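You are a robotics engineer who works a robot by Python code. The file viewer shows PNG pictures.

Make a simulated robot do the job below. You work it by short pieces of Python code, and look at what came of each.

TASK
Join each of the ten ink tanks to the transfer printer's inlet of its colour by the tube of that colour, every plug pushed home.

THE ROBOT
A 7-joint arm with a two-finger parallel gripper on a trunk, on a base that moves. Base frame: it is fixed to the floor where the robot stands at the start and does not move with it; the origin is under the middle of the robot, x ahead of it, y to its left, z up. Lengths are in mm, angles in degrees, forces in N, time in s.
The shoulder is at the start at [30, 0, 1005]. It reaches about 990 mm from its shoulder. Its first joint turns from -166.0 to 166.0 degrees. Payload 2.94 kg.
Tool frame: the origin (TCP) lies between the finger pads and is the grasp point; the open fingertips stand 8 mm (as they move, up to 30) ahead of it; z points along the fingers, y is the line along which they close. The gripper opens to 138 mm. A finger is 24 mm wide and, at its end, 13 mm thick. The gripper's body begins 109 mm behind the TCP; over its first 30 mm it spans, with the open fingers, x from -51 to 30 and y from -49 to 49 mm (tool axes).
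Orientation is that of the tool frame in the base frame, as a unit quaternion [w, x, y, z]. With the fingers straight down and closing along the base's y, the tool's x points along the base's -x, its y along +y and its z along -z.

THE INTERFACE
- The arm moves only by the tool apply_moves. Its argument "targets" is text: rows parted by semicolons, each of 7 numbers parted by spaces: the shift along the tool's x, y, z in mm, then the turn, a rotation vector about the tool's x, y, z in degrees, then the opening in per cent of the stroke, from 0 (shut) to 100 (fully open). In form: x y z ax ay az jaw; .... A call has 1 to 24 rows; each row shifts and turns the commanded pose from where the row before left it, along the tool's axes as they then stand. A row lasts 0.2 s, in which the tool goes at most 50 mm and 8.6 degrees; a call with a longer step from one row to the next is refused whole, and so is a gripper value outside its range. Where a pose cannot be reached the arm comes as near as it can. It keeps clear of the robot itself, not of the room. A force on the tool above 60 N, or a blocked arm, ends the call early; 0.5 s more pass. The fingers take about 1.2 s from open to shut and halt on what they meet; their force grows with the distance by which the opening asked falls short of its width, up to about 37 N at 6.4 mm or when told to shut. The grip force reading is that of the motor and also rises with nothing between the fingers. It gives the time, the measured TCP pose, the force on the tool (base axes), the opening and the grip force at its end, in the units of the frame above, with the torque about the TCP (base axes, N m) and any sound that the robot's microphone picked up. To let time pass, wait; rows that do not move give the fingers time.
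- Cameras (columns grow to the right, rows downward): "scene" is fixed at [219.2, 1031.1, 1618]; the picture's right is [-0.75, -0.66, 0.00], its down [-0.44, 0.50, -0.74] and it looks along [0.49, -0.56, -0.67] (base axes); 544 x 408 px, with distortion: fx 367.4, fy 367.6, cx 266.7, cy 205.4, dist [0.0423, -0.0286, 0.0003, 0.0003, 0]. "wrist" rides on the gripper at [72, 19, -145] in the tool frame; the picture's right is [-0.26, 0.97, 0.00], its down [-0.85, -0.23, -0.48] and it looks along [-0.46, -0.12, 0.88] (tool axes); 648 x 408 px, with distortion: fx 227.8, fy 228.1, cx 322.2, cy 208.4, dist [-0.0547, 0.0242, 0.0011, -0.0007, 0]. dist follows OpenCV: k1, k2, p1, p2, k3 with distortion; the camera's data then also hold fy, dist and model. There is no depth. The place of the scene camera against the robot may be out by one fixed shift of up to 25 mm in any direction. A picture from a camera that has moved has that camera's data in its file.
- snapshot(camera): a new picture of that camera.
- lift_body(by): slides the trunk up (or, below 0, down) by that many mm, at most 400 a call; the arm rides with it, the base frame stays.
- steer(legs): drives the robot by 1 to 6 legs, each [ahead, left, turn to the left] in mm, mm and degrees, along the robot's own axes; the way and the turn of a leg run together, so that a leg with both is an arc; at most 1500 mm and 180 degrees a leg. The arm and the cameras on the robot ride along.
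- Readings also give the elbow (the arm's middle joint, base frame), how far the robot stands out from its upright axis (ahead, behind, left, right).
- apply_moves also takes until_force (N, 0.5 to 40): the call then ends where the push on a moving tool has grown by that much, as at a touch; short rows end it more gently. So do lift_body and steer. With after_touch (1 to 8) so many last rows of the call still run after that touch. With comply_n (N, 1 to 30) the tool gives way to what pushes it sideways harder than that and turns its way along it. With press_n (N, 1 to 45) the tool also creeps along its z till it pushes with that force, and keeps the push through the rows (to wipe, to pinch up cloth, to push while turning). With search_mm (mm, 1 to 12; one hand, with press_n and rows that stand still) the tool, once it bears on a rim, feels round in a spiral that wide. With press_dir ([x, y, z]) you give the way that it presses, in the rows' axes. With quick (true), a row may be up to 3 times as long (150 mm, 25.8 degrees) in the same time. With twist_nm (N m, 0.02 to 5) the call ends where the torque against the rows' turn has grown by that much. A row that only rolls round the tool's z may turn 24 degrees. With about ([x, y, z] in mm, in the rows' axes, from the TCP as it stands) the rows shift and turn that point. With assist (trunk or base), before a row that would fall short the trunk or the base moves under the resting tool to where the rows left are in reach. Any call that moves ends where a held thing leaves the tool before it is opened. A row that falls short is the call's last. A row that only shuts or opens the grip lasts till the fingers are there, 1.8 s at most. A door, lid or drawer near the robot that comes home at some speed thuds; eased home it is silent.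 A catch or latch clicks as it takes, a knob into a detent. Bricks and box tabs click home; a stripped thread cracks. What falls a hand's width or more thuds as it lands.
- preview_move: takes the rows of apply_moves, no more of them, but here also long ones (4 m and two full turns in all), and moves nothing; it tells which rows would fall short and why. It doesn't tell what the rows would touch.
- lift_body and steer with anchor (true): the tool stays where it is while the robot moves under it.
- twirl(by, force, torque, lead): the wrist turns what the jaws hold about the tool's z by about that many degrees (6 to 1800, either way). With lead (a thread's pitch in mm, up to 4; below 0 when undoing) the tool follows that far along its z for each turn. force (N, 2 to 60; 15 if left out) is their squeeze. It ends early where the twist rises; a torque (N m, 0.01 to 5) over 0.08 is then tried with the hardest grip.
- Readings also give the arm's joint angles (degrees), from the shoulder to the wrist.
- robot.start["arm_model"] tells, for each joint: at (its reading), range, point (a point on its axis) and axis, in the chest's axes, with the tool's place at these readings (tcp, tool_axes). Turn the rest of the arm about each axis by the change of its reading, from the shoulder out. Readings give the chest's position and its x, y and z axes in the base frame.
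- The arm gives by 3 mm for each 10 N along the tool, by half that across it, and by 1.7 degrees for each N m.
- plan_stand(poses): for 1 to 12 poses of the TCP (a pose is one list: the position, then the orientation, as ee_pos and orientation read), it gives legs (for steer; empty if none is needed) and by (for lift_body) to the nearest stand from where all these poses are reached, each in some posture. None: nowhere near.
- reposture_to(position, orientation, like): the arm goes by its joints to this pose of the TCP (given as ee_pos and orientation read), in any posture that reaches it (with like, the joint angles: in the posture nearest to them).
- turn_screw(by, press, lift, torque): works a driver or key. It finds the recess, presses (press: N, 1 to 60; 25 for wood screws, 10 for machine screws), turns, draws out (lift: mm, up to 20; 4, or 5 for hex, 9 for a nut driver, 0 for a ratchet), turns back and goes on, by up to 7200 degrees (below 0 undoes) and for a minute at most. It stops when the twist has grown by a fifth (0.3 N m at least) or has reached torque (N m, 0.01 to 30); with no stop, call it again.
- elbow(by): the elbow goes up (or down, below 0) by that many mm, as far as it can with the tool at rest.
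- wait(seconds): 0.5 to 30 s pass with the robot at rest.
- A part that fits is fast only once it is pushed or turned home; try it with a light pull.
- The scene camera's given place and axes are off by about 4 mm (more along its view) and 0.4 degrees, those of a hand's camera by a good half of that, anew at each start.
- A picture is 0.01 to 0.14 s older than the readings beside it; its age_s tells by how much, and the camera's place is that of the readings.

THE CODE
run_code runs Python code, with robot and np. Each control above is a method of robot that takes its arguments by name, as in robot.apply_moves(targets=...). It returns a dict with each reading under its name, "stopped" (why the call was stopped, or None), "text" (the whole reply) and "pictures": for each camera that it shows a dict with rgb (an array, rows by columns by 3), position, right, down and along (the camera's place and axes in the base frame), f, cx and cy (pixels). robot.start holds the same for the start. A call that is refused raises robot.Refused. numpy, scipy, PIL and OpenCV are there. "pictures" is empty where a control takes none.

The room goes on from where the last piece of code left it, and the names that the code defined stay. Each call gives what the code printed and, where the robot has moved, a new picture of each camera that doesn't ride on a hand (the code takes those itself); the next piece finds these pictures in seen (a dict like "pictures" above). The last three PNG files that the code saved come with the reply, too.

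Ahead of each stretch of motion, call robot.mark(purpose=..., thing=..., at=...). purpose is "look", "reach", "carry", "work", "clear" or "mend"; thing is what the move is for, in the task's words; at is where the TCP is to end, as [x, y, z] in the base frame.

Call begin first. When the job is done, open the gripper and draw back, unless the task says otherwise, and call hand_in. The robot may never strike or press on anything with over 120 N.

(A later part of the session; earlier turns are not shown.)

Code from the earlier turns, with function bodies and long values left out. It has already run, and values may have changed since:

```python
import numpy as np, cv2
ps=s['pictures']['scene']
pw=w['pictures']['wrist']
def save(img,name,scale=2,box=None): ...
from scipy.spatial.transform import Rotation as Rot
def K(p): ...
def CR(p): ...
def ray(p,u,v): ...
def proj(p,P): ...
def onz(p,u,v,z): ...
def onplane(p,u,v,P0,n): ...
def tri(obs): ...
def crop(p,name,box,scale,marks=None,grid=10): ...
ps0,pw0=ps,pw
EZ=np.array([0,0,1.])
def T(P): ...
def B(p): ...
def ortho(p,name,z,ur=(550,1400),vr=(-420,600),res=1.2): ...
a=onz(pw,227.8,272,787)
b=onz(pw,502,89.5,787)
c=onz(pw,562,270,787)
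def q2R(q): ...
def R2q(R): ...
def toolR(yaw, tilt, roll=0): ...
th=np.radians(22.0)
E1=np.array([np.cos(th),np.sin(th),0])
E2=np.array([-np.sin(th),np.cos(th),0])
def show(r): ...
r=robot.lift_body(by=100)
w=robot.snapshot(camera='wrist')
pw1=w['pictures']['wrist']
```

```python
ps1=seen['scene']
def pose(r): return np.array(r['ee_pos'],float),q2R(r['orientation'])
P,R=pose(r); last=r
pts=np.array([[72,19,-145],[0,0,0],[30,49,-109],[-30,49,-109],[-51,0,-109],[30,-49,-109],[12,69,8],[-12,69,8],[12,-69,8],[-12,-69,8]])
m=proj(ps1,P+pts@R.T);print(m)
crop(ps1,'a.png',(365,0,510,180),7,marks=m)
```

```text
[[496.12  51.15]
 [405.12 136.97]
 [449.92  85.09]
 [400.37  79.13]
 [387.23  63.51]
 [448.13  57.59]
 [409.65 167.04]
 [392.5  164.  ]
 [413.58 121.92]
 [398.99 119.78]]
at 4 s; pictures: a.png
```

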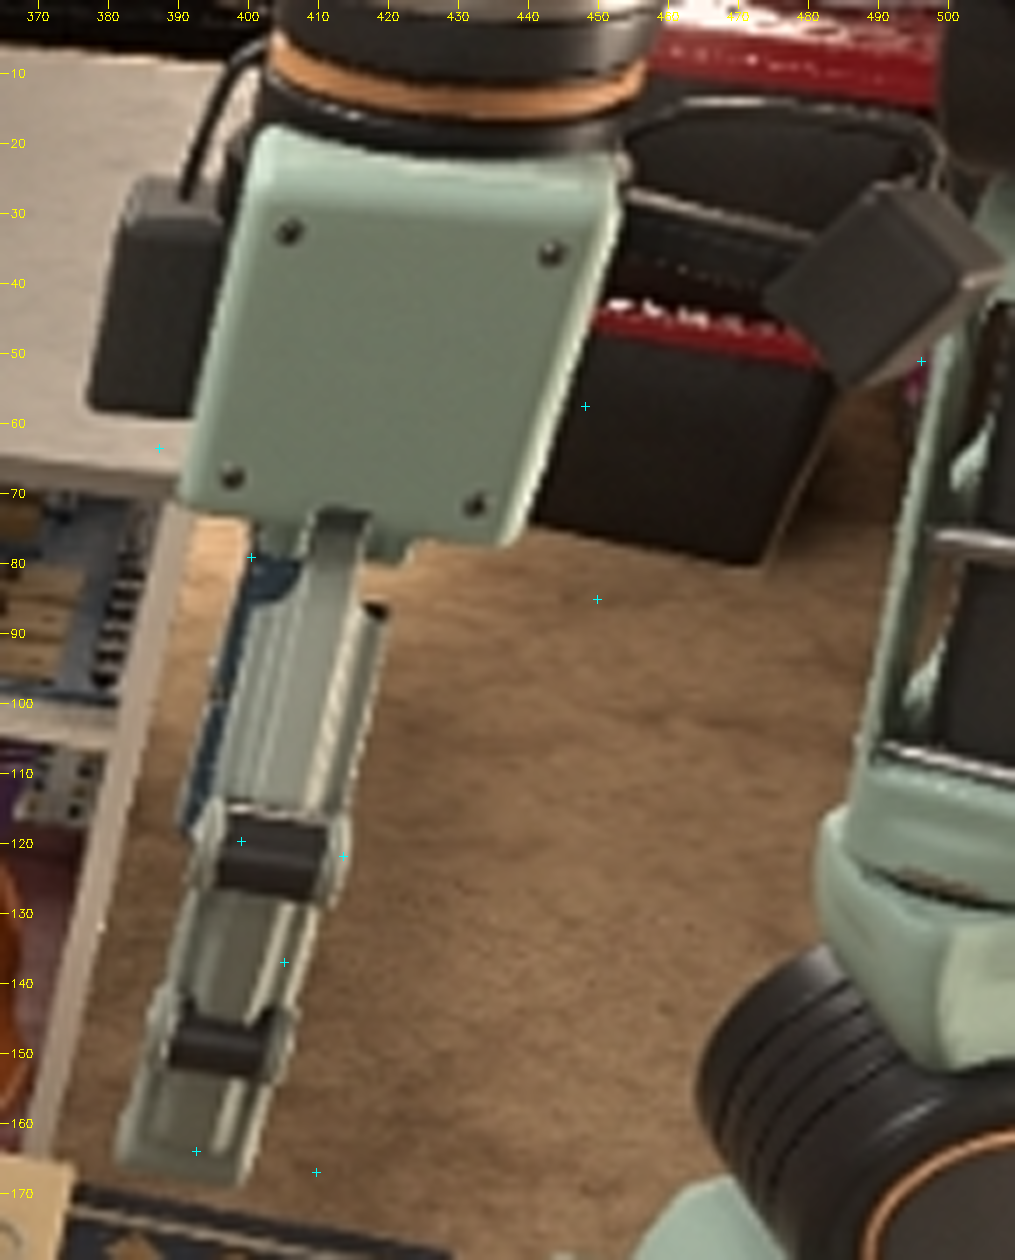

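```python
from scipy.spatial.transform import Slerp
PICS=[]
state={'r':last,'jaw':100.}
def cur(): return pose(state['r'])
def snap(name='w.png',scale=2,rot=True):
    w=robot.snapshot(camera='wrist');p=w['pictures']['wrist'];p['P'],p['R']=cur();p['gap']=state['r']['finger_gap'];PICS.append(p)
    if name:
        im=p['rgb'][::-1,::-1].copy() if rot else p['rgb']
        save(im,name,scale)
    print('pic',len(PICS)-1,'cam',T(p['position']))
    return p
def plan_rows(wps,step=45,ang=7.5,rad=50,ease=True,jaw0=None):
    # wps: (pos in base frame, R, gap mm or None); rounded corners, eased ends
    P0,R0=cur(); j0=state['jaw'] if jaw0 is None else jaw0
    Ps=[P0];Rs=[R0];Js=[j0]
    for p,R,g in wps:
        Ps.append(np.array(p,float));Rs.append(Rs[-1] if R is None else R);Js.append(Js[-1] if g is None else g/138*100)
    Ps=np.array(Ps);n=len(Ps)-1
    sl=Slerp(np.arange(n+1),Rot.from_matrix(np.array(Rs)))
    ss=np.linspace(0,n,200*n+1)
    PP=np.array([np.interp(ss,np.arange(n+1),Ps[:,k]) for k in range(3)]).T
    L=np.linalg.norm(np.diff(Ps,axis=0),axis=1)
    for i in range(1,n):
        if min(L[i-1],L[i])<1e-3: continue
        d=min(rad,L[i-1]*.45,L[i]*.45);a=d/L[i-1];b=d/L[i]
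        A=Ps[i]+(Ps[i-1]-Ps[i])*a;C=Ps[i]+(Ps[i+1]-Ps[i])*b
        m=(ss>=i-a)&(ss<=i+b);t=np.where(ss[m]<i,(ss[m]-(i-a))/a*.5,.5+(ss[m]-i)/b*.5)[:,None]
        PP[m]=(1-t)**2*A+2*t*(1-t)*Ps[i]+t**2*C
    RR=sl(ss)
    c=np.maximum(np.linalg.norm(np.diff(PP,axis=0),axis=1)/step,np.degrees((RR[:-1].inv()*RR[1:]).magnitude())/ang)+1e-9
    c=np.r_[0,np.cumsum(c)];tot=c[-1]
    N=max(1,int(np.ceil(tot+(1.2 if ease and tot>1 else 0))))
    wgt=np.ones(N)
    if ease and N>=3: wgt[0]=.55;wgt[-1]=.4
    while wgt.sum()<tot: wgt=np.insert(wgt,1,1.)
    cs=np.cumsum(wgt)/wgt.sum()*tot
    sk=np.interp(cs,c,ss);rows=[];pp,rr=P0,R0
    for s in sk:
        p=np.array([np.interp(s,ss,PP[:,k]) for k in range(3)]);R=sl([min(s,n)]).as_matrix()[0]
        rows.append(list(rr.T@(p-pp))+list(np.degrees(Rot.from_matrix(rr.T@R).as_rotvec()))+[float(np.clip(np.interp(s,np.arange(n+1),Js),0,100))]);pp,rr=p,R
    return rows
def fmt(rows): return '; '.join(' '.join('%.3f'%x for x in r) for r in rows)
def run(rows,quiet=False,**kw):
    for i in range(0,len(rows),24):
        r=robot.apply_moves(targets=fmt(rows[i:i+24]),**kw);state['r']=r;state['jaw']=rows[i:i+24][-1][6]
        if r['stopped']: break
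    if not quiet: show(r)
    ex=[l for l in r['text'].split('\n') if l.split(':')[0] not in ('clock','ee_pos','orientation','wrist_force','torque','finger_gap','finger_force','joint angles','elbow','trunk travel left (down, up)','robot x, y, heading','stands out','chest position','chest axes')]
    if ex: print('  >>',ex)
    return r
def go(wps,step=45,ang=7.5,rad=50,ease=True,**kw): return run(plan_rows(wps,step,ang,rad,ease),**kw)
def prev(wps):
    P0,R0=cur();rows=[]
    for p,R,g in wps:
        R=R0 if R is None else R
        rows.append(list(R0.T@(np.array(p)-P0))+list(np.degrees(Rot.from_matrix(R0.T@R).as_rotvec()))+[state['jaw']]);P0,R0=np.array(p),R
    print('preview:',robot.preview_move(targets=fmt(rows))['text'])
ZG=26.
def G(pT,yaw,tilt,gap=None,roll=0):
    R=toolR(yaw,tilt,roll); return (B(pT)-R[:,2]*ZG,R,gap)
prev([G([760,240,1030],40,6),G([995,150,900],90,12),G([995,150,796],90,12)])
robot.mark(purpose='reach',thing='green tube plug',at=list(G([995,150,796],90,12)[0]))
r=go([G([760,240,1030],40,6,32)])
p=snap()
```

```text
preview: every row is in reach
t 6.2 stop None TCP(T) [ 757.08  239.32 1055.7 ] F(T) [-0.17 -0.15 -0.8 ] tq [-0.01, 0.0, 0.01] gap 31.6 ff 0.1
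  joints [0.3, 21.9, 34.0, 94.4, -12.7, 61.7, -2.5] elbow [ 461.75   21.7  1426.4 ] chest [ 272.78    2.71 1104.7 ] base [252.3, 103.0, 22.7] out [530.0, 283.0, 283.0, 283.0]
  >> ["joints allow a turn about the tool's z of: [190.0, -200.0]"]
pic 0 cam [ 678.3   199.97 1193.3 ]
at 6 s; pictures: scene, w.png
```

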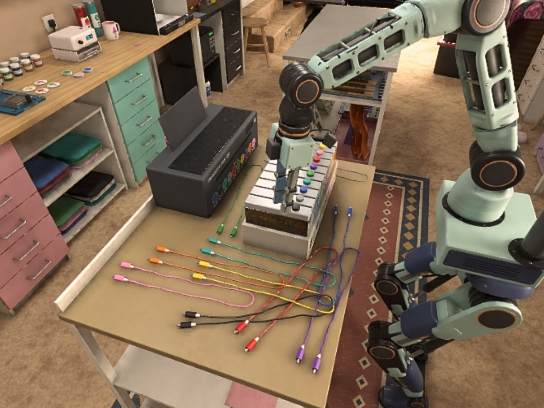

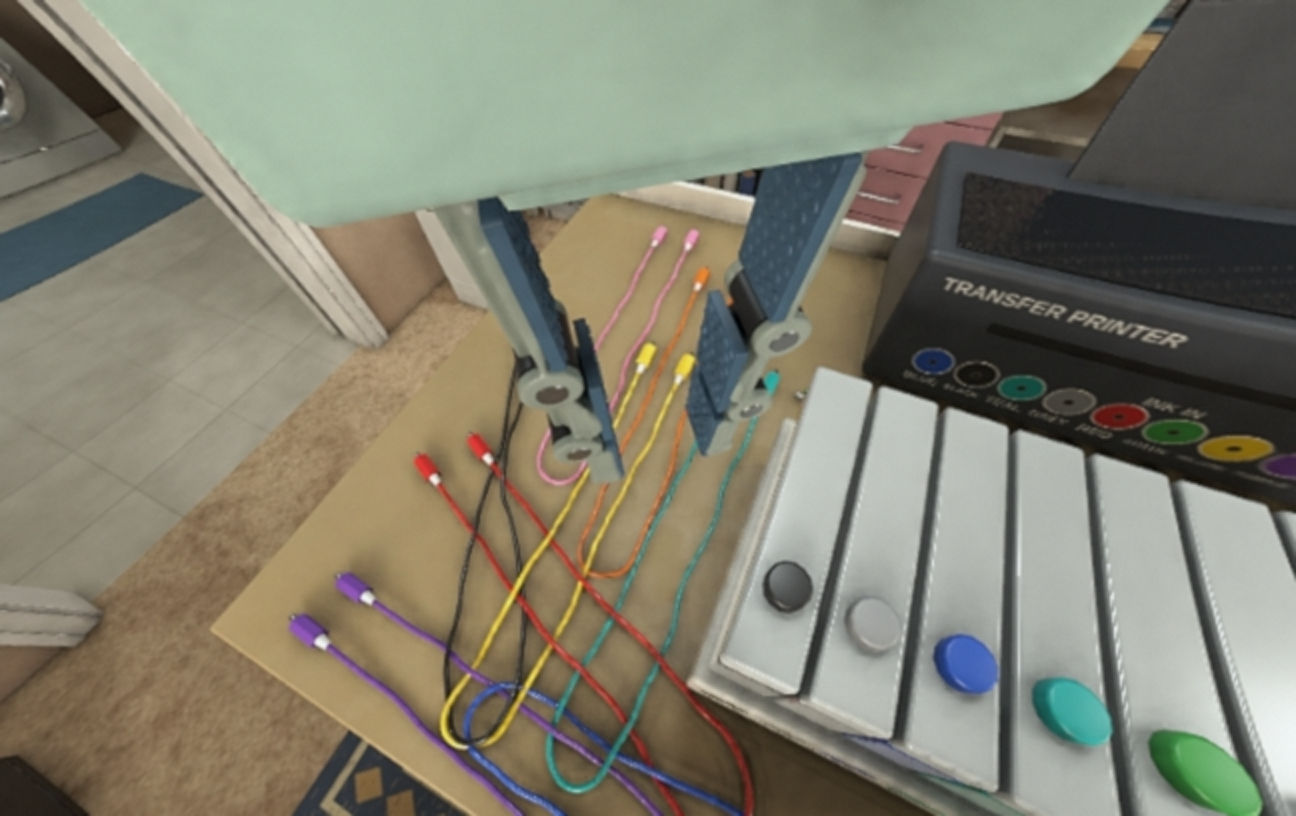

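```python
def rp(p):
    # the same picture turned by 180 degrees, with matching camera data
    q=dict(p);h,w=p['rgb'].shape[:2];q['rgb']=p['rgb'][::-1,::-1].copy();q['cx']=w-1-p['cx'];q['cy']=h-1-p['cy']
    q['right']=-p['right'];q['down']=-p['down'];d=np.array(p['dist']).copy();d[2:4]*=-1;q['dist']=d;return q
q0=rp(PICS[0])
crop(q0,'a.png',(135,200,395,408),5)
crop(q0,'b.png',(430,150,648,260),6)
crop(q0,'c.png',(230,90,440,250),6)
```

```text
at 6 s; pictures: a.png, b.png, c.png
```

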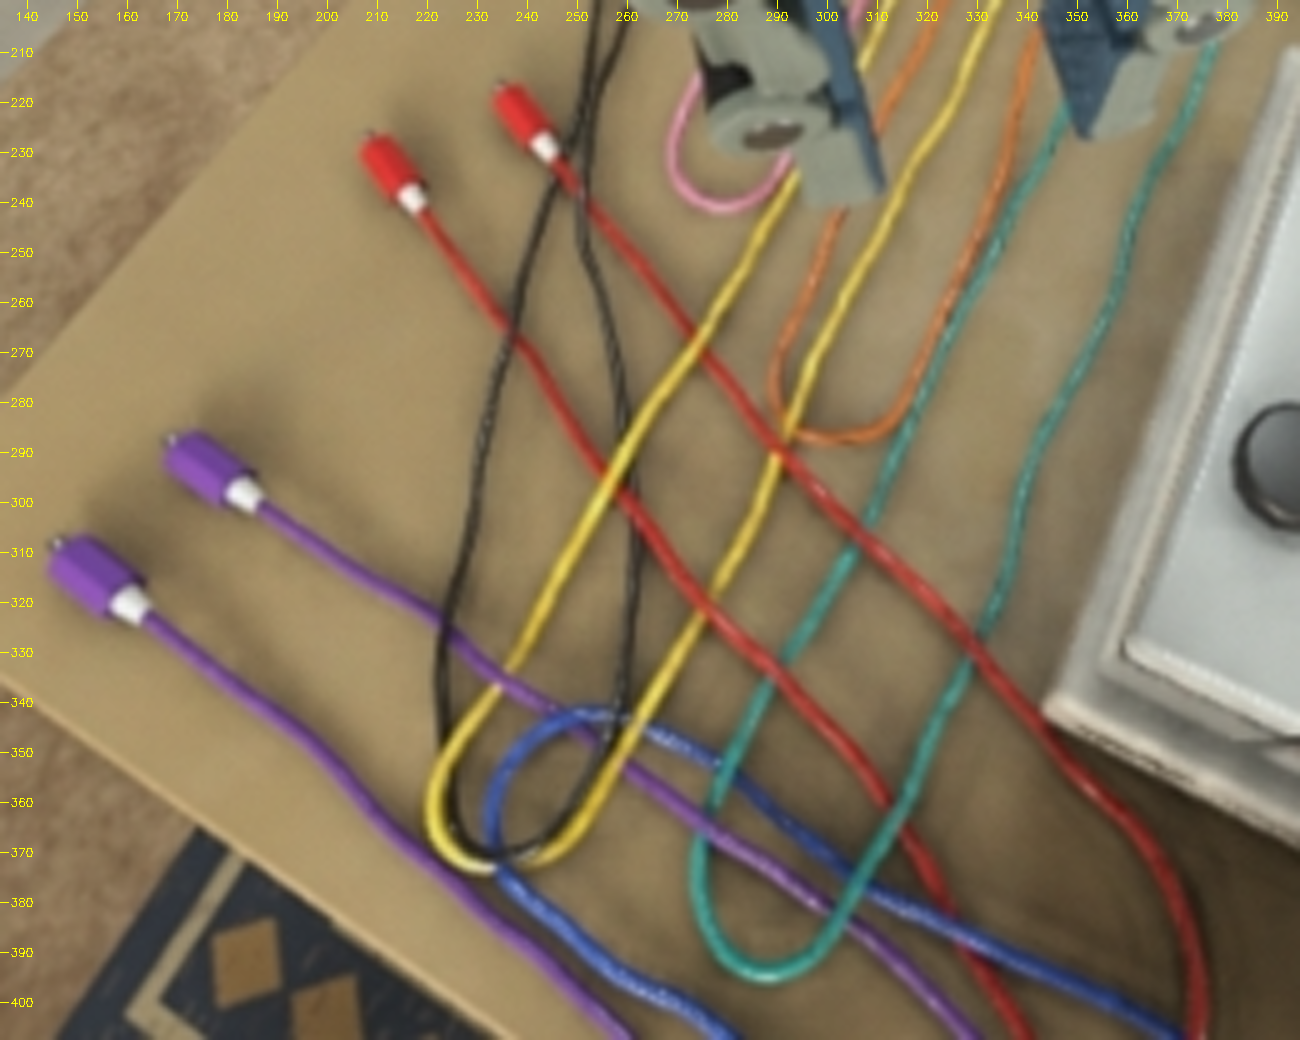

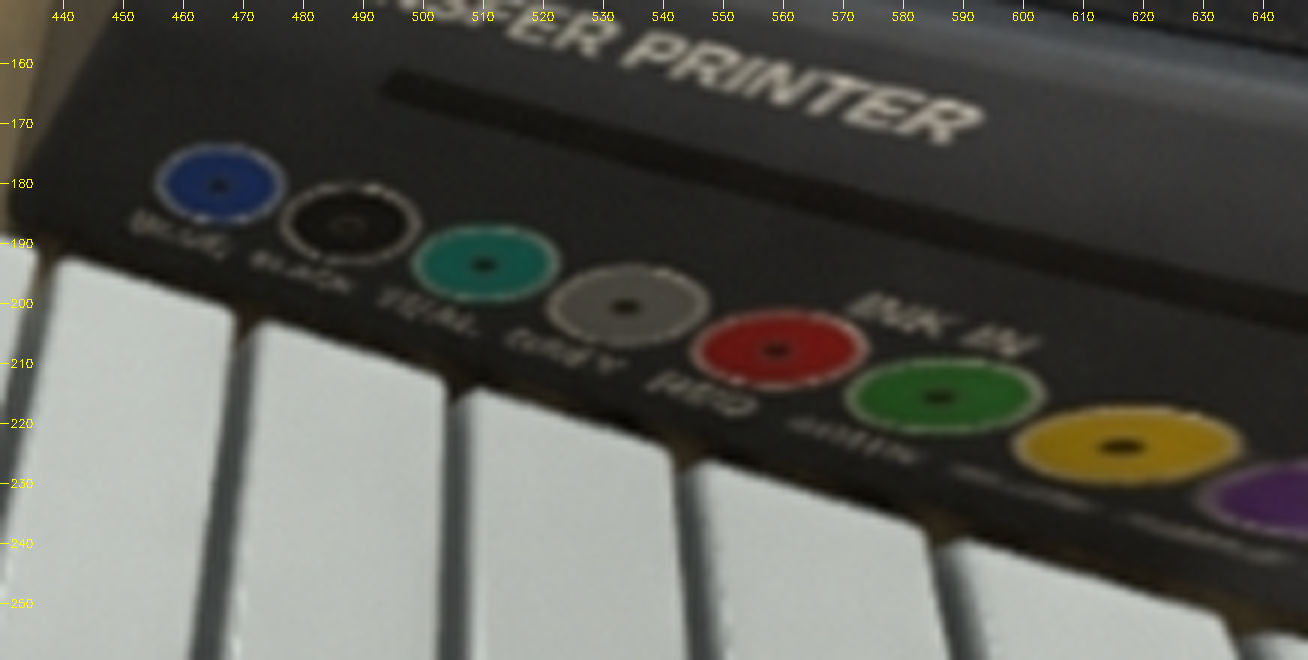

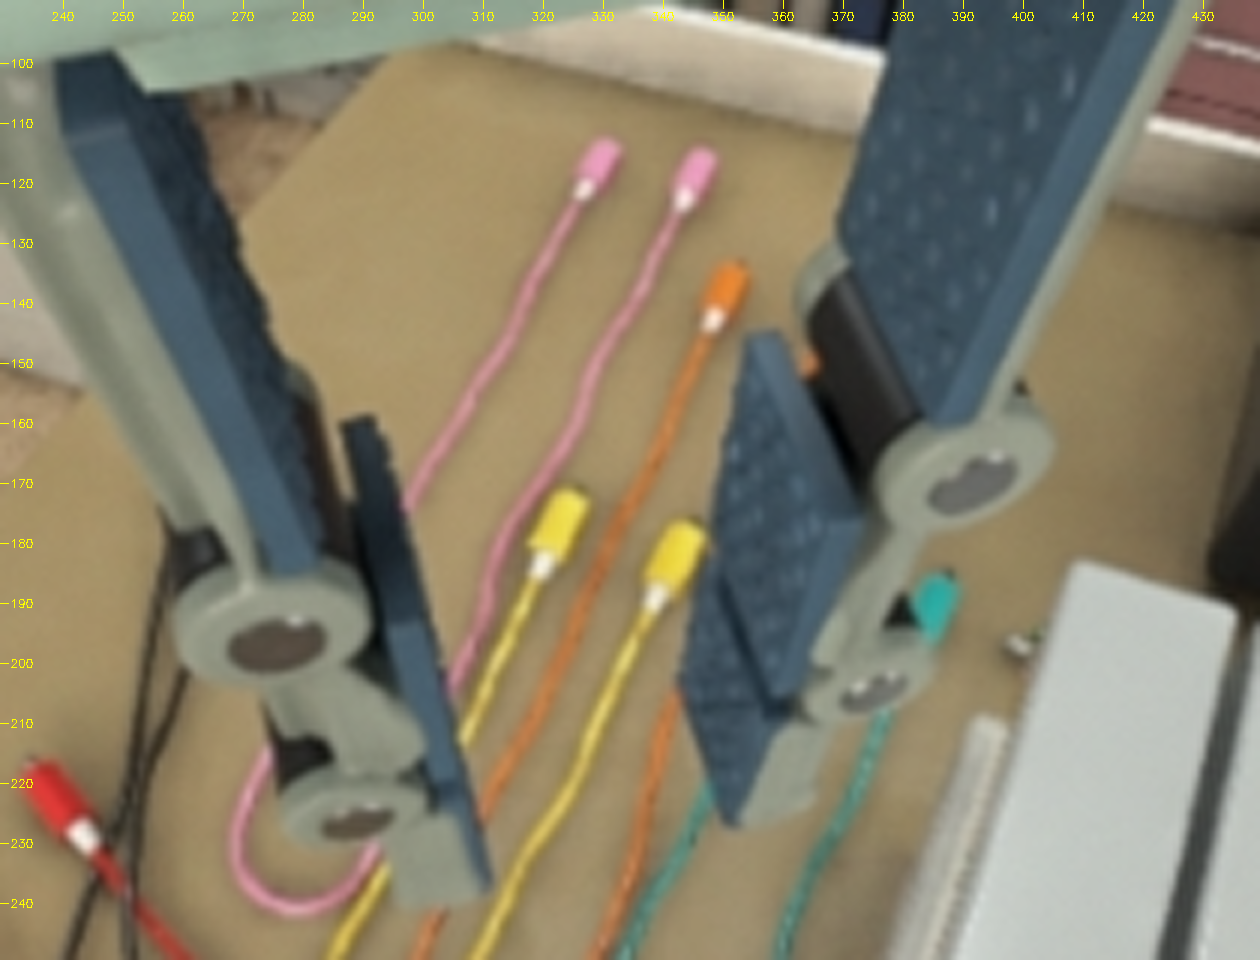

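```python
r=go([G([930,215,1010],75,10),G([990,155,905],90,12)])
p=snap()
```

```text
t 8.5 stop None TCP(T) [990.11 149.8  931.8 ] F(T) [ 0.72 -0.62 -0.4 ] tq [-0.03, 0.02, 0.01] gap 31.6 ff 0.1
  joints [3.2, 69.7, 38.8, 32.5, -24.4, 81.2, -74.7] elbow [ 648.59    7.91 1203.9 ] chest [ 272.87    1.6  1106.1 ] base [252.4, 103.0, 22.7] out [767.0, 283.0, 283.0, 283.0]
  >> ["joints allow a turn about the tool's z of: [260.0, -100.0]"]
pic 1 cam [ 972.93   49.87 1059.7 ]
at 8 s; pictures: scene, w.png
```

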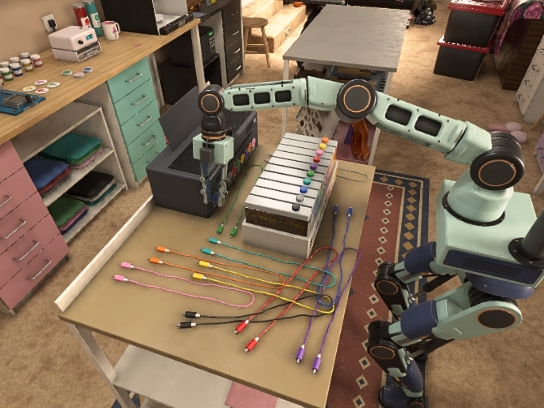

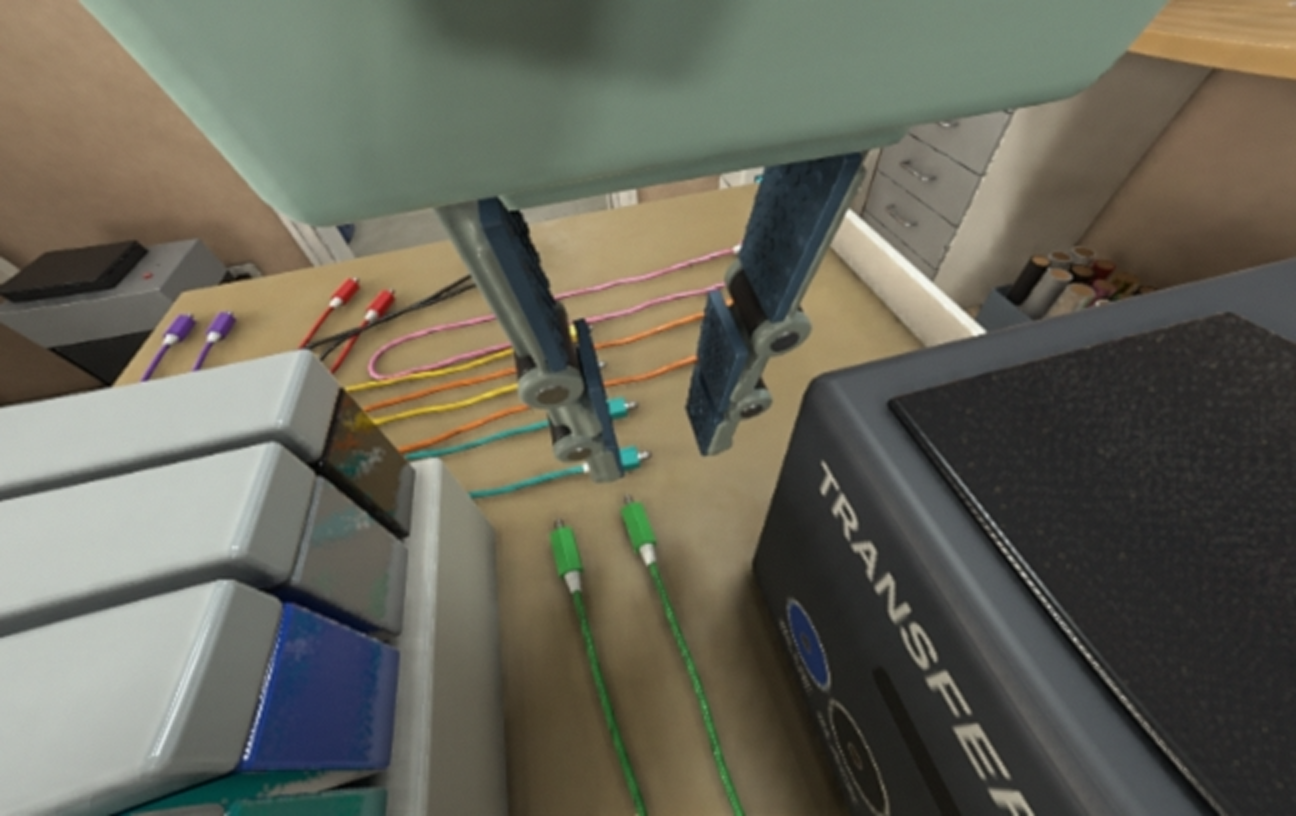

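```python
q1=rp(PICS[1])
crop(q1,'a.png',(260,190,350,310),10)
crop(q1,'b.png',(360,170,470,408),5)
crop(q1,'c.png',(60,115,240,215),7)
```

```text
at 8 s; pictures: a.png, b.png, c.png
```

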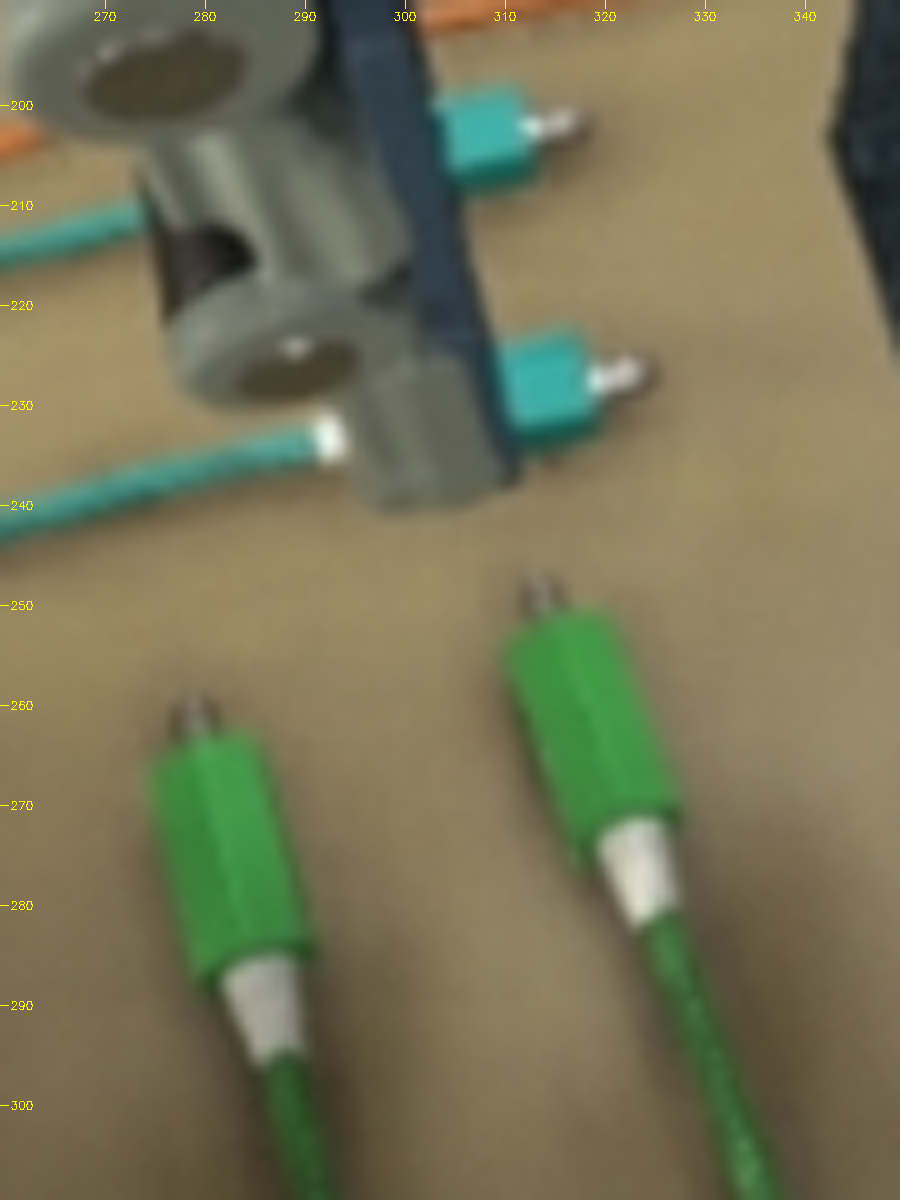

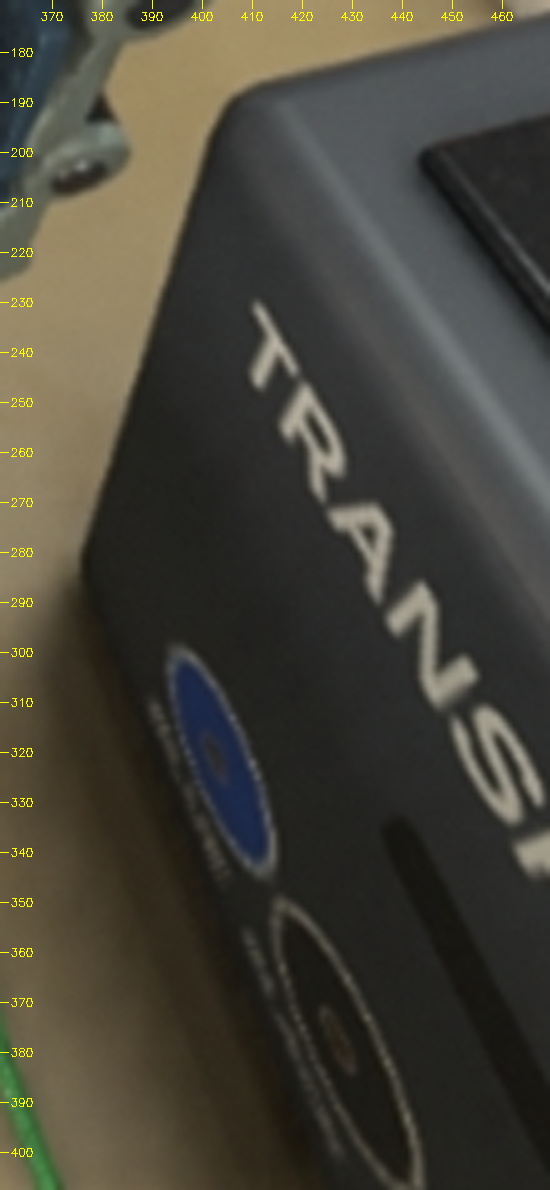

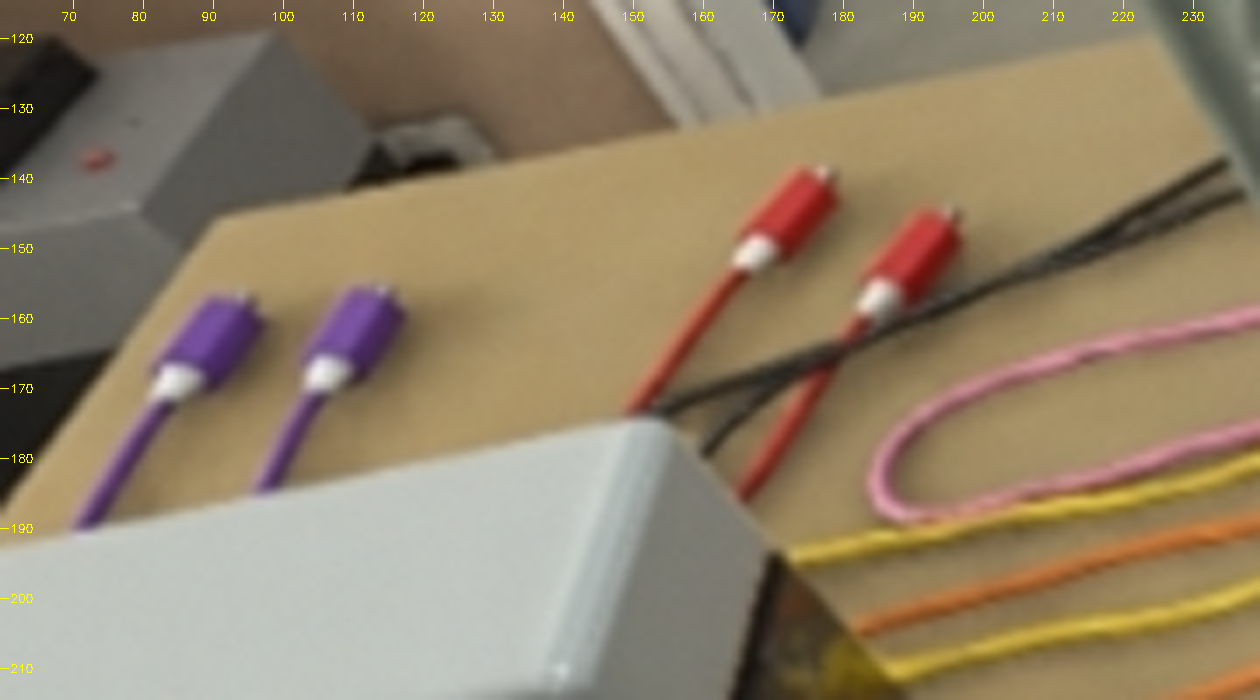

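```python
from scipy.optimize import least_squares
pw0['P'],pw0['R']=pose(robot.start); pw1['P'],pw1['R']=pose(last)
def white(p,u,v,r=4):
    im=p['rgb'].astype(float).min(2)
    for it in range(3):
        x0,y0=int(round(u)),int(round(v));w=im[y0-r:y0+r+1,x0-r:x0+r+1]
        t=(w.max()+np.percentile(w,35))/2;m=np.clip((w-t)/(w.max()-t)*2+.5,0,1)
        Y,X=np.mgrid[y0-r:y0+r+1,x0-r:x0+r+1];u=(m*X).sum()/m.sum();v=(m*Y).sum()/m.sum()
    return u,v
V={'w0':pw0,'w1':pw1,'q0':q0,'q1':q1,'s':ps0}
OBS={
'purpA':{'w0':(467.2,129.6),'q0':(160.4,320.5),'q1':(84.7,169.2),'s':(319.3,355.5)},
'purpB':{'w0':(469.5,146.0),'q0':(183.3,298.4),'q1':(106.2,168.0),'s':(302.8,346)},
'redA':{'w0':(490,175.4),'q0':(217.0,239.0),'q1':(167.3,150.8),'s':(256.8,338.6)},
'redB':{'q0':(243.4,229.0),'q1':(185.2,157.3),'s':(246.6,321.3)},
'blueA':{'w0':(308.4,236.8),'s':(348.9,214.5)},'blueB':{'w0':(318.6,245.5),'s':(335.4,212.3)},
'yelA':{'q0':(319.9,183.7),'s':(203.8,277.2)},'yelB':{'q0':(338.8,189.2),'s':(210,265.4)},
'pinkA':{'q0':(326.8,120.8),'s':(125.3,279)},'pinkB':{'q0':(343.6,122.5),'s':(131.6,266.2)},
'orA':{'q0':(348.3,142.8),'s':(160.3,261.5)},
'grA':{'q1':(323.4,276.4),'s':(222,224.8)},'grB':{'q1':(286.2,290),'s':(235.5,227.2)},
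}
for k,o in OBS.items():
    X,_=tri([(V[n],*uv) for n,uv in o.items()])
    if k not in('grA','grB','pinkA','pinkB','yelA','yelB','orA'): o['w1']=tuple(proj(pw1,X))
    for n in list(o): o[n]=white(V[n],*o[n],r=7 if (n=='q1' and k[:2]=='gr') else 4 if n in('q0','q1') else 3)
BOOTS=list(OBS)
OBS.update({'p_blue':{'q0':(466.0,180.4),'q1':(402.7,321.7),'s':(214.8,197)},'p_black':{'q0':(487.5,187.0),'q1':(427.2,377.5)},
'p_teal':{'q0':(510.2,193.6),'s':(224.6,183.3)},'p_red':{'q0':(559,207.8),'s':(233.7,170)},
'cornerFL':{'w0':(502,89.5),'q1':(90.5,145.7)},
'capblack':{'s':(295.4,205.8),'w0':(407.3,273.2),'q0':(394,292.5)},'capblue':{'s':(303.2,188.3),'w0':(377.8,288.0),'q0':(483,331.5)}})
HE=np.zeros(6);SC=np.zeros(6)
def adj(p,he=None,sc=None):
    he=HE if he is None else he; sc=SC if sc is None else sc
    q=dict(p)
    if 'R' in p:
        dR=Rot.from_rotvec(p['R']@np.radians(he[3:])).as_matrix();q['position']=p['position']+p['R']@he[:3]
    else:
        dR=Rot.from_rotvec(np.radians(sc[3:])).as_matrix();q['position']=p['position']+sc[:3]
    for k in('right','down','along'): q[k]=dR@p[k]
    return q
def BA(flat=True):
    names=list(OBS);X0=np.array([tri([(adj(V[n]),*uv) for n,uv in OBS[k].items()])[0] for k in names])
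    def res(x):
        he,sc,zb,X=x[:6],x[6:12],x[12],x[13:].reshape(-1,3);W={n:adj(p,he,sc) for n,p in V.items()};r=[]
        for k,P in zip(names,X):
            for n,uv in OBS[k].items(): r+=list((proj(W[n],P)-uv)/.4)
            if k in BOOTS: r.append((P[2]-zb)/.5)
        return np.r_[r,he[:3]/2,he[3:]/.25,sc[:3]/15,sc[3:]/.4]
    s=least_squares(res,np.r_[HE,SC,795,X0.ravel()],loss='soft_l1')
    cov=np.linalg.inv(s.jac.T@s.jac);sd=np.sqrt(np.diag(cov))
    print('he',s.x[:6],sd[:6],'\nsc',s.x[6:12],'zb',s.x[12],sd[12],'rms',np.sqrt(np.mean(s.fun**2)))
    return s.x[:6],s.x[6:12],dict(zip(names,s.x[13:].reshape(-1,3)))
HE,SC,XX=BA()
for k,P in XX.items(): print(k,T(P),[ (n,np.round(proj(adj(V[n]),P)-uv,1).tolist()) for n,uv in OBS[k].items()])
```

```text
he [-0.33 -0.09  0.01 -0.27 -0.04 -0.14] [0.95 0.92 1.95 0.09 0.09 0.09] 
sc [-12.08  -5.65   2.52   0.17  -0.2   -0.1 ] zb 808.3360364114635 2.0109574152812133 rms 0.5045258557433195
purpA [597.97 460.45 808.59] [('w0', [-0.1, -0.1]), ('q0', [0.0, -0.0]), ('q1', [0.1, 0.3]), ('s', [0.0, -0.0]), ('w1', [0.4, 0.0])]
purpB [638.6  451.23 808.37] [('w0', [-0.1, -0.0]), ('q0', [-0.1, -0.0]), ('q1', [-0.0, 0.2]), ('s', [0.1, -0.0]), ('w1', [0.7, 0.3])]
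redA [746.19 468.36 808.29] [('w0', [-0.3, 0.0]), ('q0', [0.1, 0.1]), ('q1', [-0.1, -0.2]), ('s', [-0.1, 0.0]), ('w1', [0.7, 0.1])]
redB [784.94 434.52 808.25] [('q0', [0.1, 0.2]), ('q1', [-0.1, -0.1]), ('s', [-0.0, -0.0]), ('w1', [0.4, 0.2])]
blueA [612.52 -27.19 808.26] [('w0', [0.2, -0.1]), ('s', [0.3, -0.2]), ('w1', [0.0, 0.1])]
blueB [655.48 -23.45 808.34] [('w0', [0.1, -0.1]), ('s', [-0.1, -0.1]), ('w1', [-0.2, -0.1])]
yelA [942.87 347.83 808.2 ] [('q0', [-0.1, -0.2]), ('s', [0.2, -0.2])]
yelB [945.11 305.   808.2 ] [('q0', [-0.1, -0.2]), ('s', [0.2, -0.3])]
pinkA [1145.54  420.86  808.44] [('q0', [-0.0, 1.1]), ('s', [-0.3, -0.1])]
pinkB [1156.18  378.2   808.44] [('q0', [0.1, 0.1]), ('s', [-0.1, 0.2])]
orA [1084.38  338.37  808.22] [('q0', [-0.1, -0.2]), ('s', [0.1, -0.2])]
grA [980.09 148.19 808.39] [('q1', [-0.0, 0.0]), ('s', [-0.1, 0.1])]
grB [936.49 144.2  808.4 ] [('q1', [-0.0, 0.1]), ('s', [-0.3, 0.1])]
p_blue [1032.87   76.93  848.96] [('q0', [0.5, 0.3]), ('q1', [0.0, -0.2]), ('s', [0.1, 0.2])]
p_black [1033.46   38.3   848.03] [('q0', [0.2, 0.2]), ('q1', [0.0, -0.1])]
p_teal [1033.02   -0.03  849.05] [('q0', [-0.0, 0.1]), ('s', [-0.1, -0.1])]
p_red [1031.65  -76.38  850.75] [('q0', [0.0, -0.0]), ('s', [0.0, 0.1])]
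cornerFL [565.31 557.98 801.42] [('w0', [-0.1, -0.0]), ('q1', [0.0, -0.2])]
capblack [743.16 167.72 971.9 ] [('s', [0.1, 0.3]), ('w0', [-0.1, 0.2]), ('q0', [-0.0, -0.0])]
capblue [742.83  90.41 971.56] [('s', [0.0, 0.3]), ('w0', [0.2, -0.0]), ('q0', [0.1, 0.0])]
at 8 s; pictures: none, as the robot has not moved
```

```python
ZT=801.3;ZP=808.3
a0,a1,aw0,aw1,asc=[adj(V[n]) for n in('q0','q1','w0','w1','s')]
print('tank top back-left',T(tri([(a0,408.5,183.5),(a1,152.5,175),(aw0,436.3,299.8)])[0]))
print('tank top back seam',T(onz(a1,139,221,965)),T(onz(a1,117,291,965)))
print('rack base back-left top',T(tri([(a0,396,210),(a1,220,230.5)])[0]),'bottom',T(onz(a1,248,270,ZT)),T(onz(a1,252,400,ZT)))
print('rack front-left top',T(tri([(a0,344.5,342),(aw0,396,234)])[0]))
print('printer bottom corner',T(onz(a1,376,283,ZT)),'top',T(onplane(a1,406,189,B([1036,0,0]),E1)))
for n,uv in {'tipA':(313.4,246.8),'frontA':(315.3,253),'rearA':(322.3,273.5),'bootendA':(325,281.5),'tipB':(278.7,258.7),'frontB':(280.2,265.3),'rearB':(285,287),'bootendB':(287.7,295),'l':(313.3,264),'r':(324,260.5)}.items(): print(n,T(onz(a1,*uv,ZP)))
for n,uv in {'teal tip':(325.3,226.6),'front':(318.5,228.5)}.items(): print(n,T(onz(a1,*uv,ZP)))
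# fingertips in tool frame
def tool(p,X): return (X-p['P'])@p['R']
for n,uv,y in (('L tip',(311.5,238),None),('R tip near',(351,227.3),None),('R tip far',(342.7,203),None)):
    print(n,[tool(a1,onplane(a1,*uv,a1['P']+a1['R'][:,0]*x,a1['R'][:,0])) for x in(12,-12)])
ortho(asc,'b.png',806)
```

```text
tank top back-left [881.66 184.72 963.46]
tank top back seam [884.94 143.65 965.  ] [885.87 104.57 965.  ]
rack base back-left top [892.97 186.63 882.71] bottom [893.8  182.86 801.3 ] [892.    59.18 801.3 ]
rack front-left top [691.07 191.68 894.22]
printer bottom corner [1035.46  127.24  801.3 ] top [1036.    127.61  957.57]
tipA [977.31 187.71 808.3 ]
frontA [977.71 178.9  808.3 ]
rearA [979.71 151.78 808.3 ]
bootendA [980.38 142.04 808.3 ]
tipB [933.38 183.74 808.3 ]
frontB [934.06 174.84 808.3 ]
rearB [935.96 147.89 808.3 ]
bootendB [937.58 138.47 808.3 ]
l [972.3 165.8 808.3]
r [985.47 166.6  808.3 ]
teal tip [998.76 212.06 808.3 ]
front [989.51 211.77 808.3 ]
L tip [array([12.  , 14.16, 26.1 ]), array([-12.  ,  12.32,  96.88])]
R tip near [array([ 12.  , -18.43,  25.29]), array([-12.  , -33.67,  95.73])]
R tip far [array([ 12.  ,  -8.17, -22.55]), array([-12.  , -19.19,  28.21])]
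at 8 s; pictures: b.png
```

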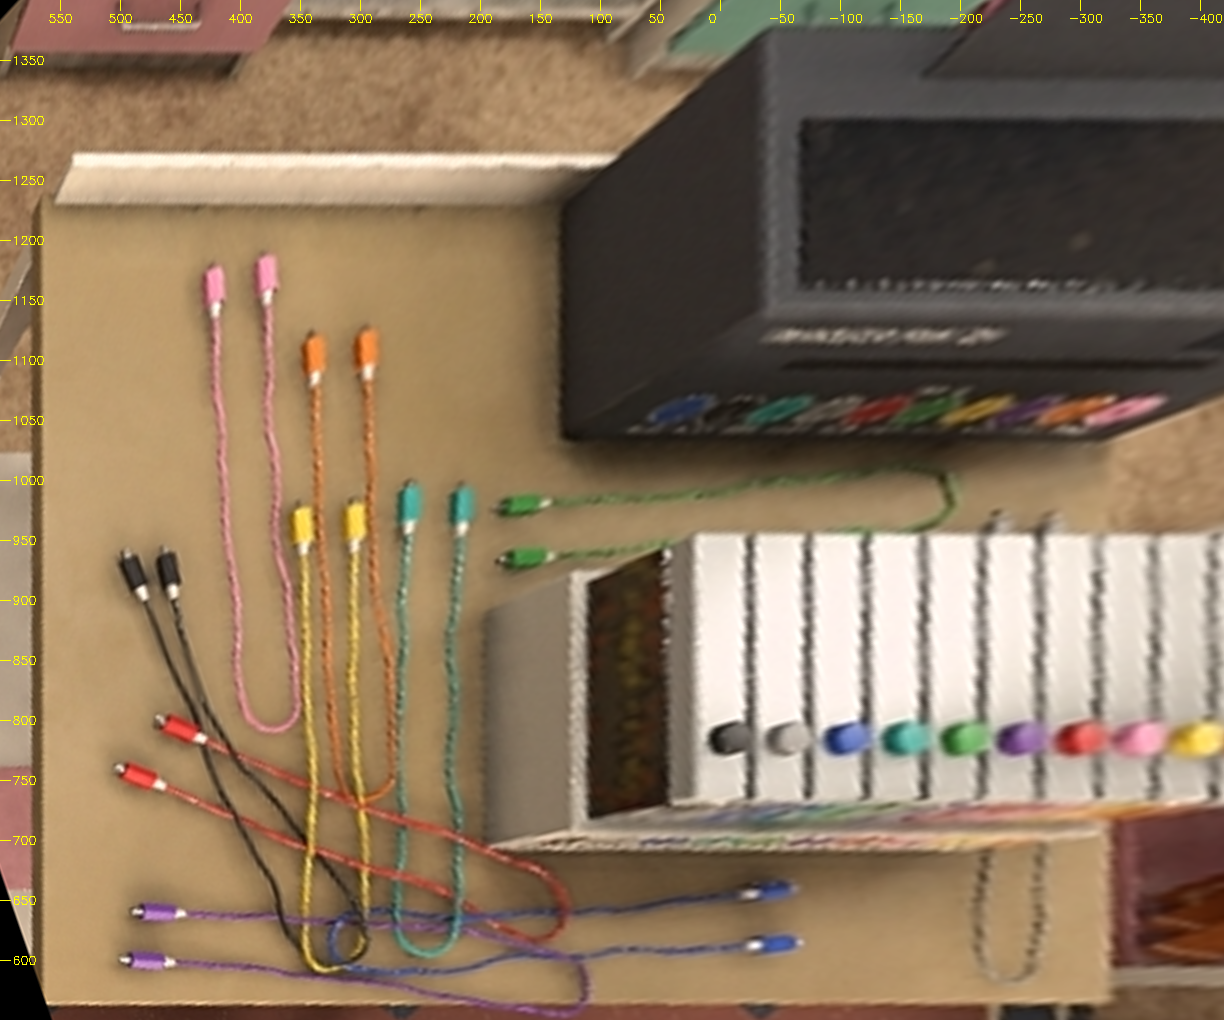

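```python
def sn(name='w.png',scale=2):
    p=snap(name,scale); return adj(rp(p))
r=go([G([979,161,835],89,12)],step=35)
a2=sn()
P,R=cur()
crop(a2,'a.png',(260,170,400,310),8,marks=proj(a2,[B([977.31,187.71,ZP]),B([977.7,178.9,ZP]),B([979.7,151.8,ZP]),XX['grA'],XX['grB'],P+R[:,2]*26]))
```

```text
t 9.7 stop None TCP(T) [979.87 157.83 860.9 ] F(T) [-0.23 -1.09  0.1 ] tq [-0.02, -0.01, -0.05] gap 31.6 ff 0.1
  joints [5.4, 70.5, 37.2, 44.4, -24.7, 69.1, -71.1] elbow [ 651.62   -3.02 1200.5 ] chest [ 272.78    1.64 1106.1 ] base [252.4, 103.0, 22.7] out [756.0, 283.0, 283.0, 283.0]
  >> ["joints allow a turn about the tool's z of: [260.0, -110.0]"]
pic 2 cam [958.47  57.33 988.  ]
at 10 s; pictures: scene, w.png, a.png
```

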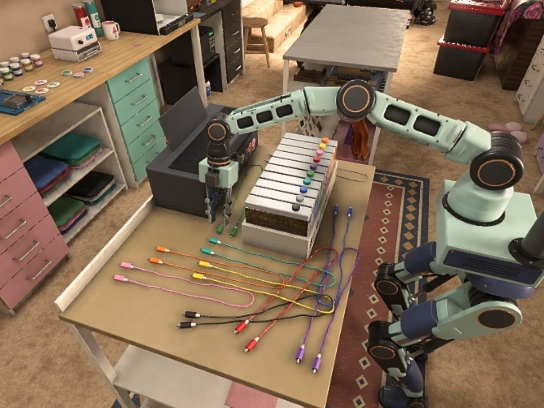

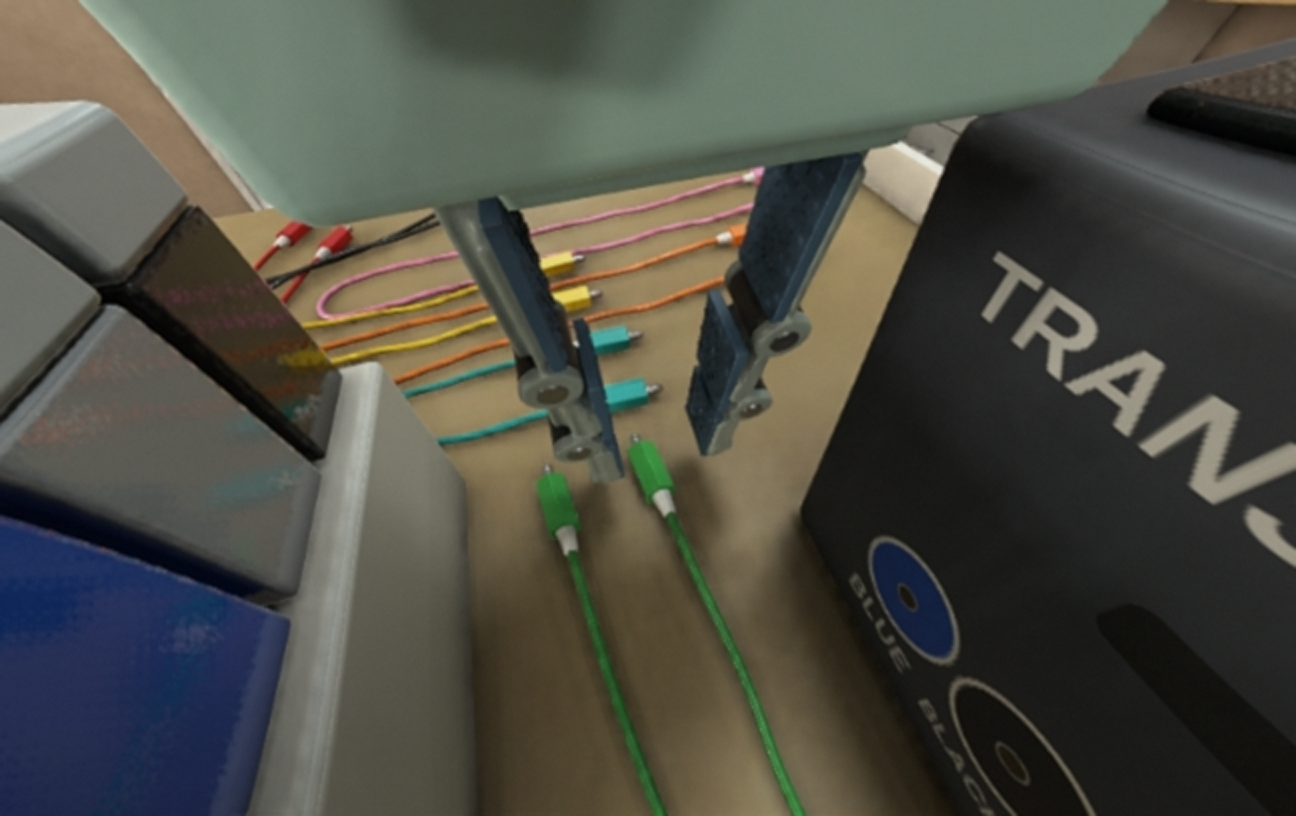

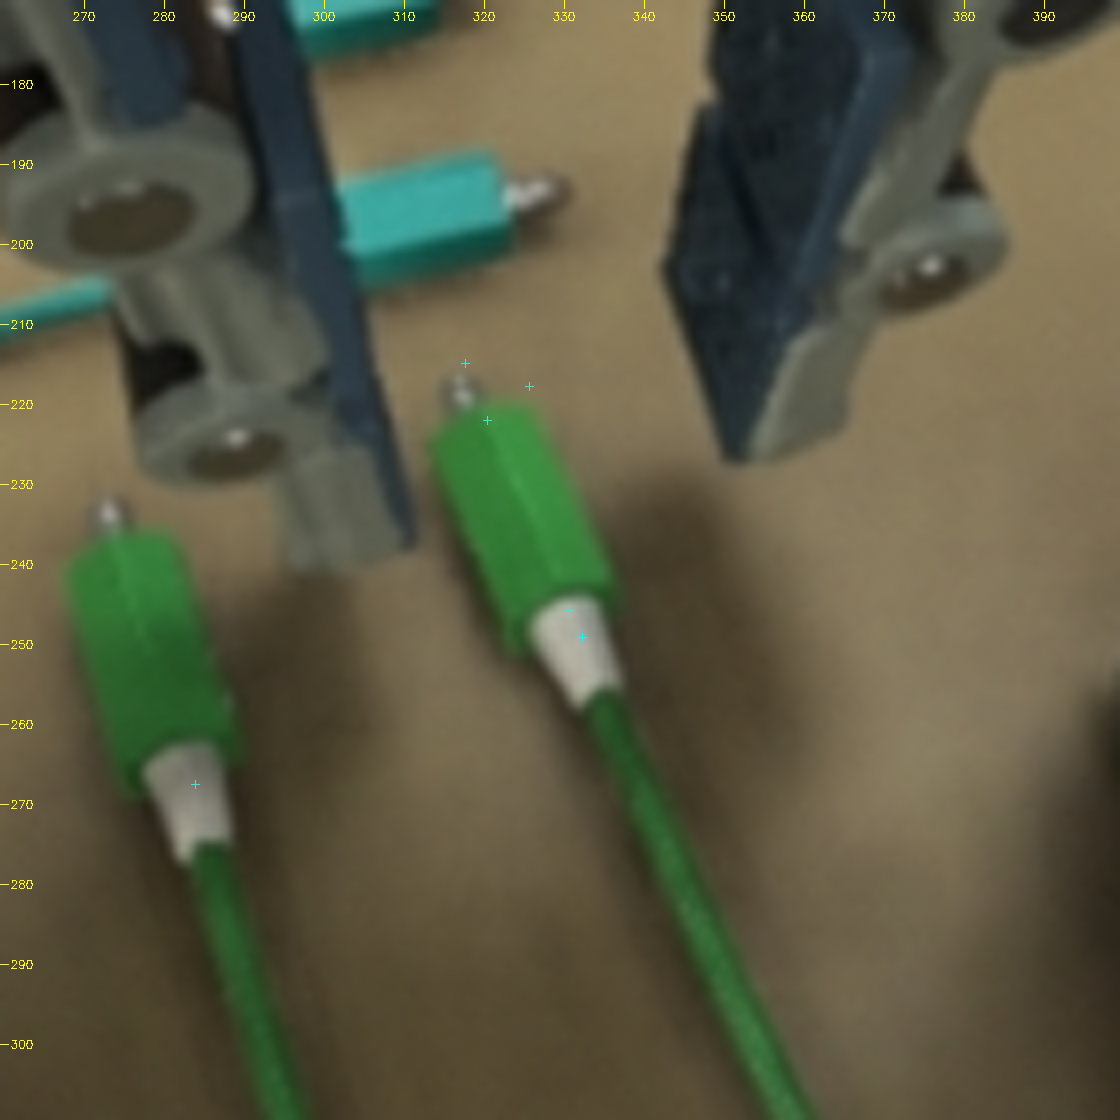

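```python
V['q2']=rp(PICS[2]);q2=V['q2']
OBS['grA']['q2']=white(q2,332,250,r=9);OBS['grB']['q2']=white(q2,283.5,269,r=9)
OBS['p_blue']['q2']=(453.3,298.7);OBS['p_black']['q2']=(506.0,381.5)
OBS['orA']['q2']=white(q2,361.5,119.5);OBS['pinkA']['q2']=white(q2,373.5,88.5);OBS['redA']['q2']=white(q2,141,120.5);OBS['redB']['q2']=white(q2,161,126.5)
HE,SC,XX=BA()
for k in('grA','p_blue','p_black'):print(k,T(XX[k]),[ (n,np.round(proj(adj(V[n]),XX[k])-uv,1).tolist()) for n,uv in OBS[k].items()])
def rel(dT,gap=None):
    P,R=cur(); return (P+B(dT),R,gap)
rows=plan_rows([G([979,160.5,815],89,12)],step=20)+[]
r=run(rows)
P,R=cur();j=state['jaw']
dn=list(R.T@np.array([0,0,-1.5]))+[0,0,0,j];up=list(R.T@np.array([0,0,2.5]))+[0,0,0,j]
r=run([dn]*8,until_force=3)
```

```text
he [-1.16  0.11 -0.23 -0.29  0.15 -0.06] [1.   0.89 1.96 0.07 0.09 0.09] 
sc [-12.1   -3.    -2.25  -0.06  -0.26  -0.17] zb 807.3203900054586 1.9735411665020401 rms 0.8197910768931566
grA [979.26 148.27 807.35] [('q1', [-0.5, 0.4]), ('s', [-0.2, 0.2]), ('q2', [0.2, -0.2])]
p_blue [1032.72   76.73  847.82] [('q0', [0.2, 0.3]), ('q1', [-0.0, 0.4]), ('s', [-0.2, 0.2]), ('q2', [0.0, -0.3])]
p_black [1032.77   37.45  848.32] [('q0', [0.6, 0.0]), ('q1', [0.1, 1.4]), ('q2', [-0.1, -0.4])]
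t 10.6 stop None TCP(T) [980.15 153.18 840.2 ] F(T) [-0.89 -0.07  0.6 ] tq [0.01, 0.03, 0.03] gap 31.6 ff 0.0
  joints [5.7, 72.0, 36.8, 44.8, -24.9, 67.3, -71.6] elbow [ 652.81   -7.28 1191.2 ] chest [ 272.91    1.69 1106.1 ] base [252.4, 103.0, 22.7] out [757.0, 283.0, 283.0, 283.0]
  >> ["joints allow a turn about the tool's z of: [260.0, -110.0]"]
t 12.5 stop stopped in row 7: the force on the tool changed by as much as was asked; the commanded pose now lies on the row's line, as far along as the tool got TCP(T) [980.54 153.35 831.3 ] F(T) [ 0.84  1.28 -0.3 ] tq [0.02, 0.03, -0.01] gap 31.6 ff 0.0
  joints [5.5, 72.8, 36.5, 44.5, -24.9, 66.7, -71.7] elbow [ 653.25   -8.86 1183.4 ] chest [ 272.78    1.64 1106.1 ] base [252.4, 103.0, 22.7] out [757.0, 283.0, 283.0, 283.0]
  >> ["joints allow a turn about the tool's z of: [260.0, -110.0]", "stopped in row 7: the force on the tool changed by as much as was asked; the commanded pose now lies on the row's line, as far along as the tool got"]
at 12 s; pictures: scene
```

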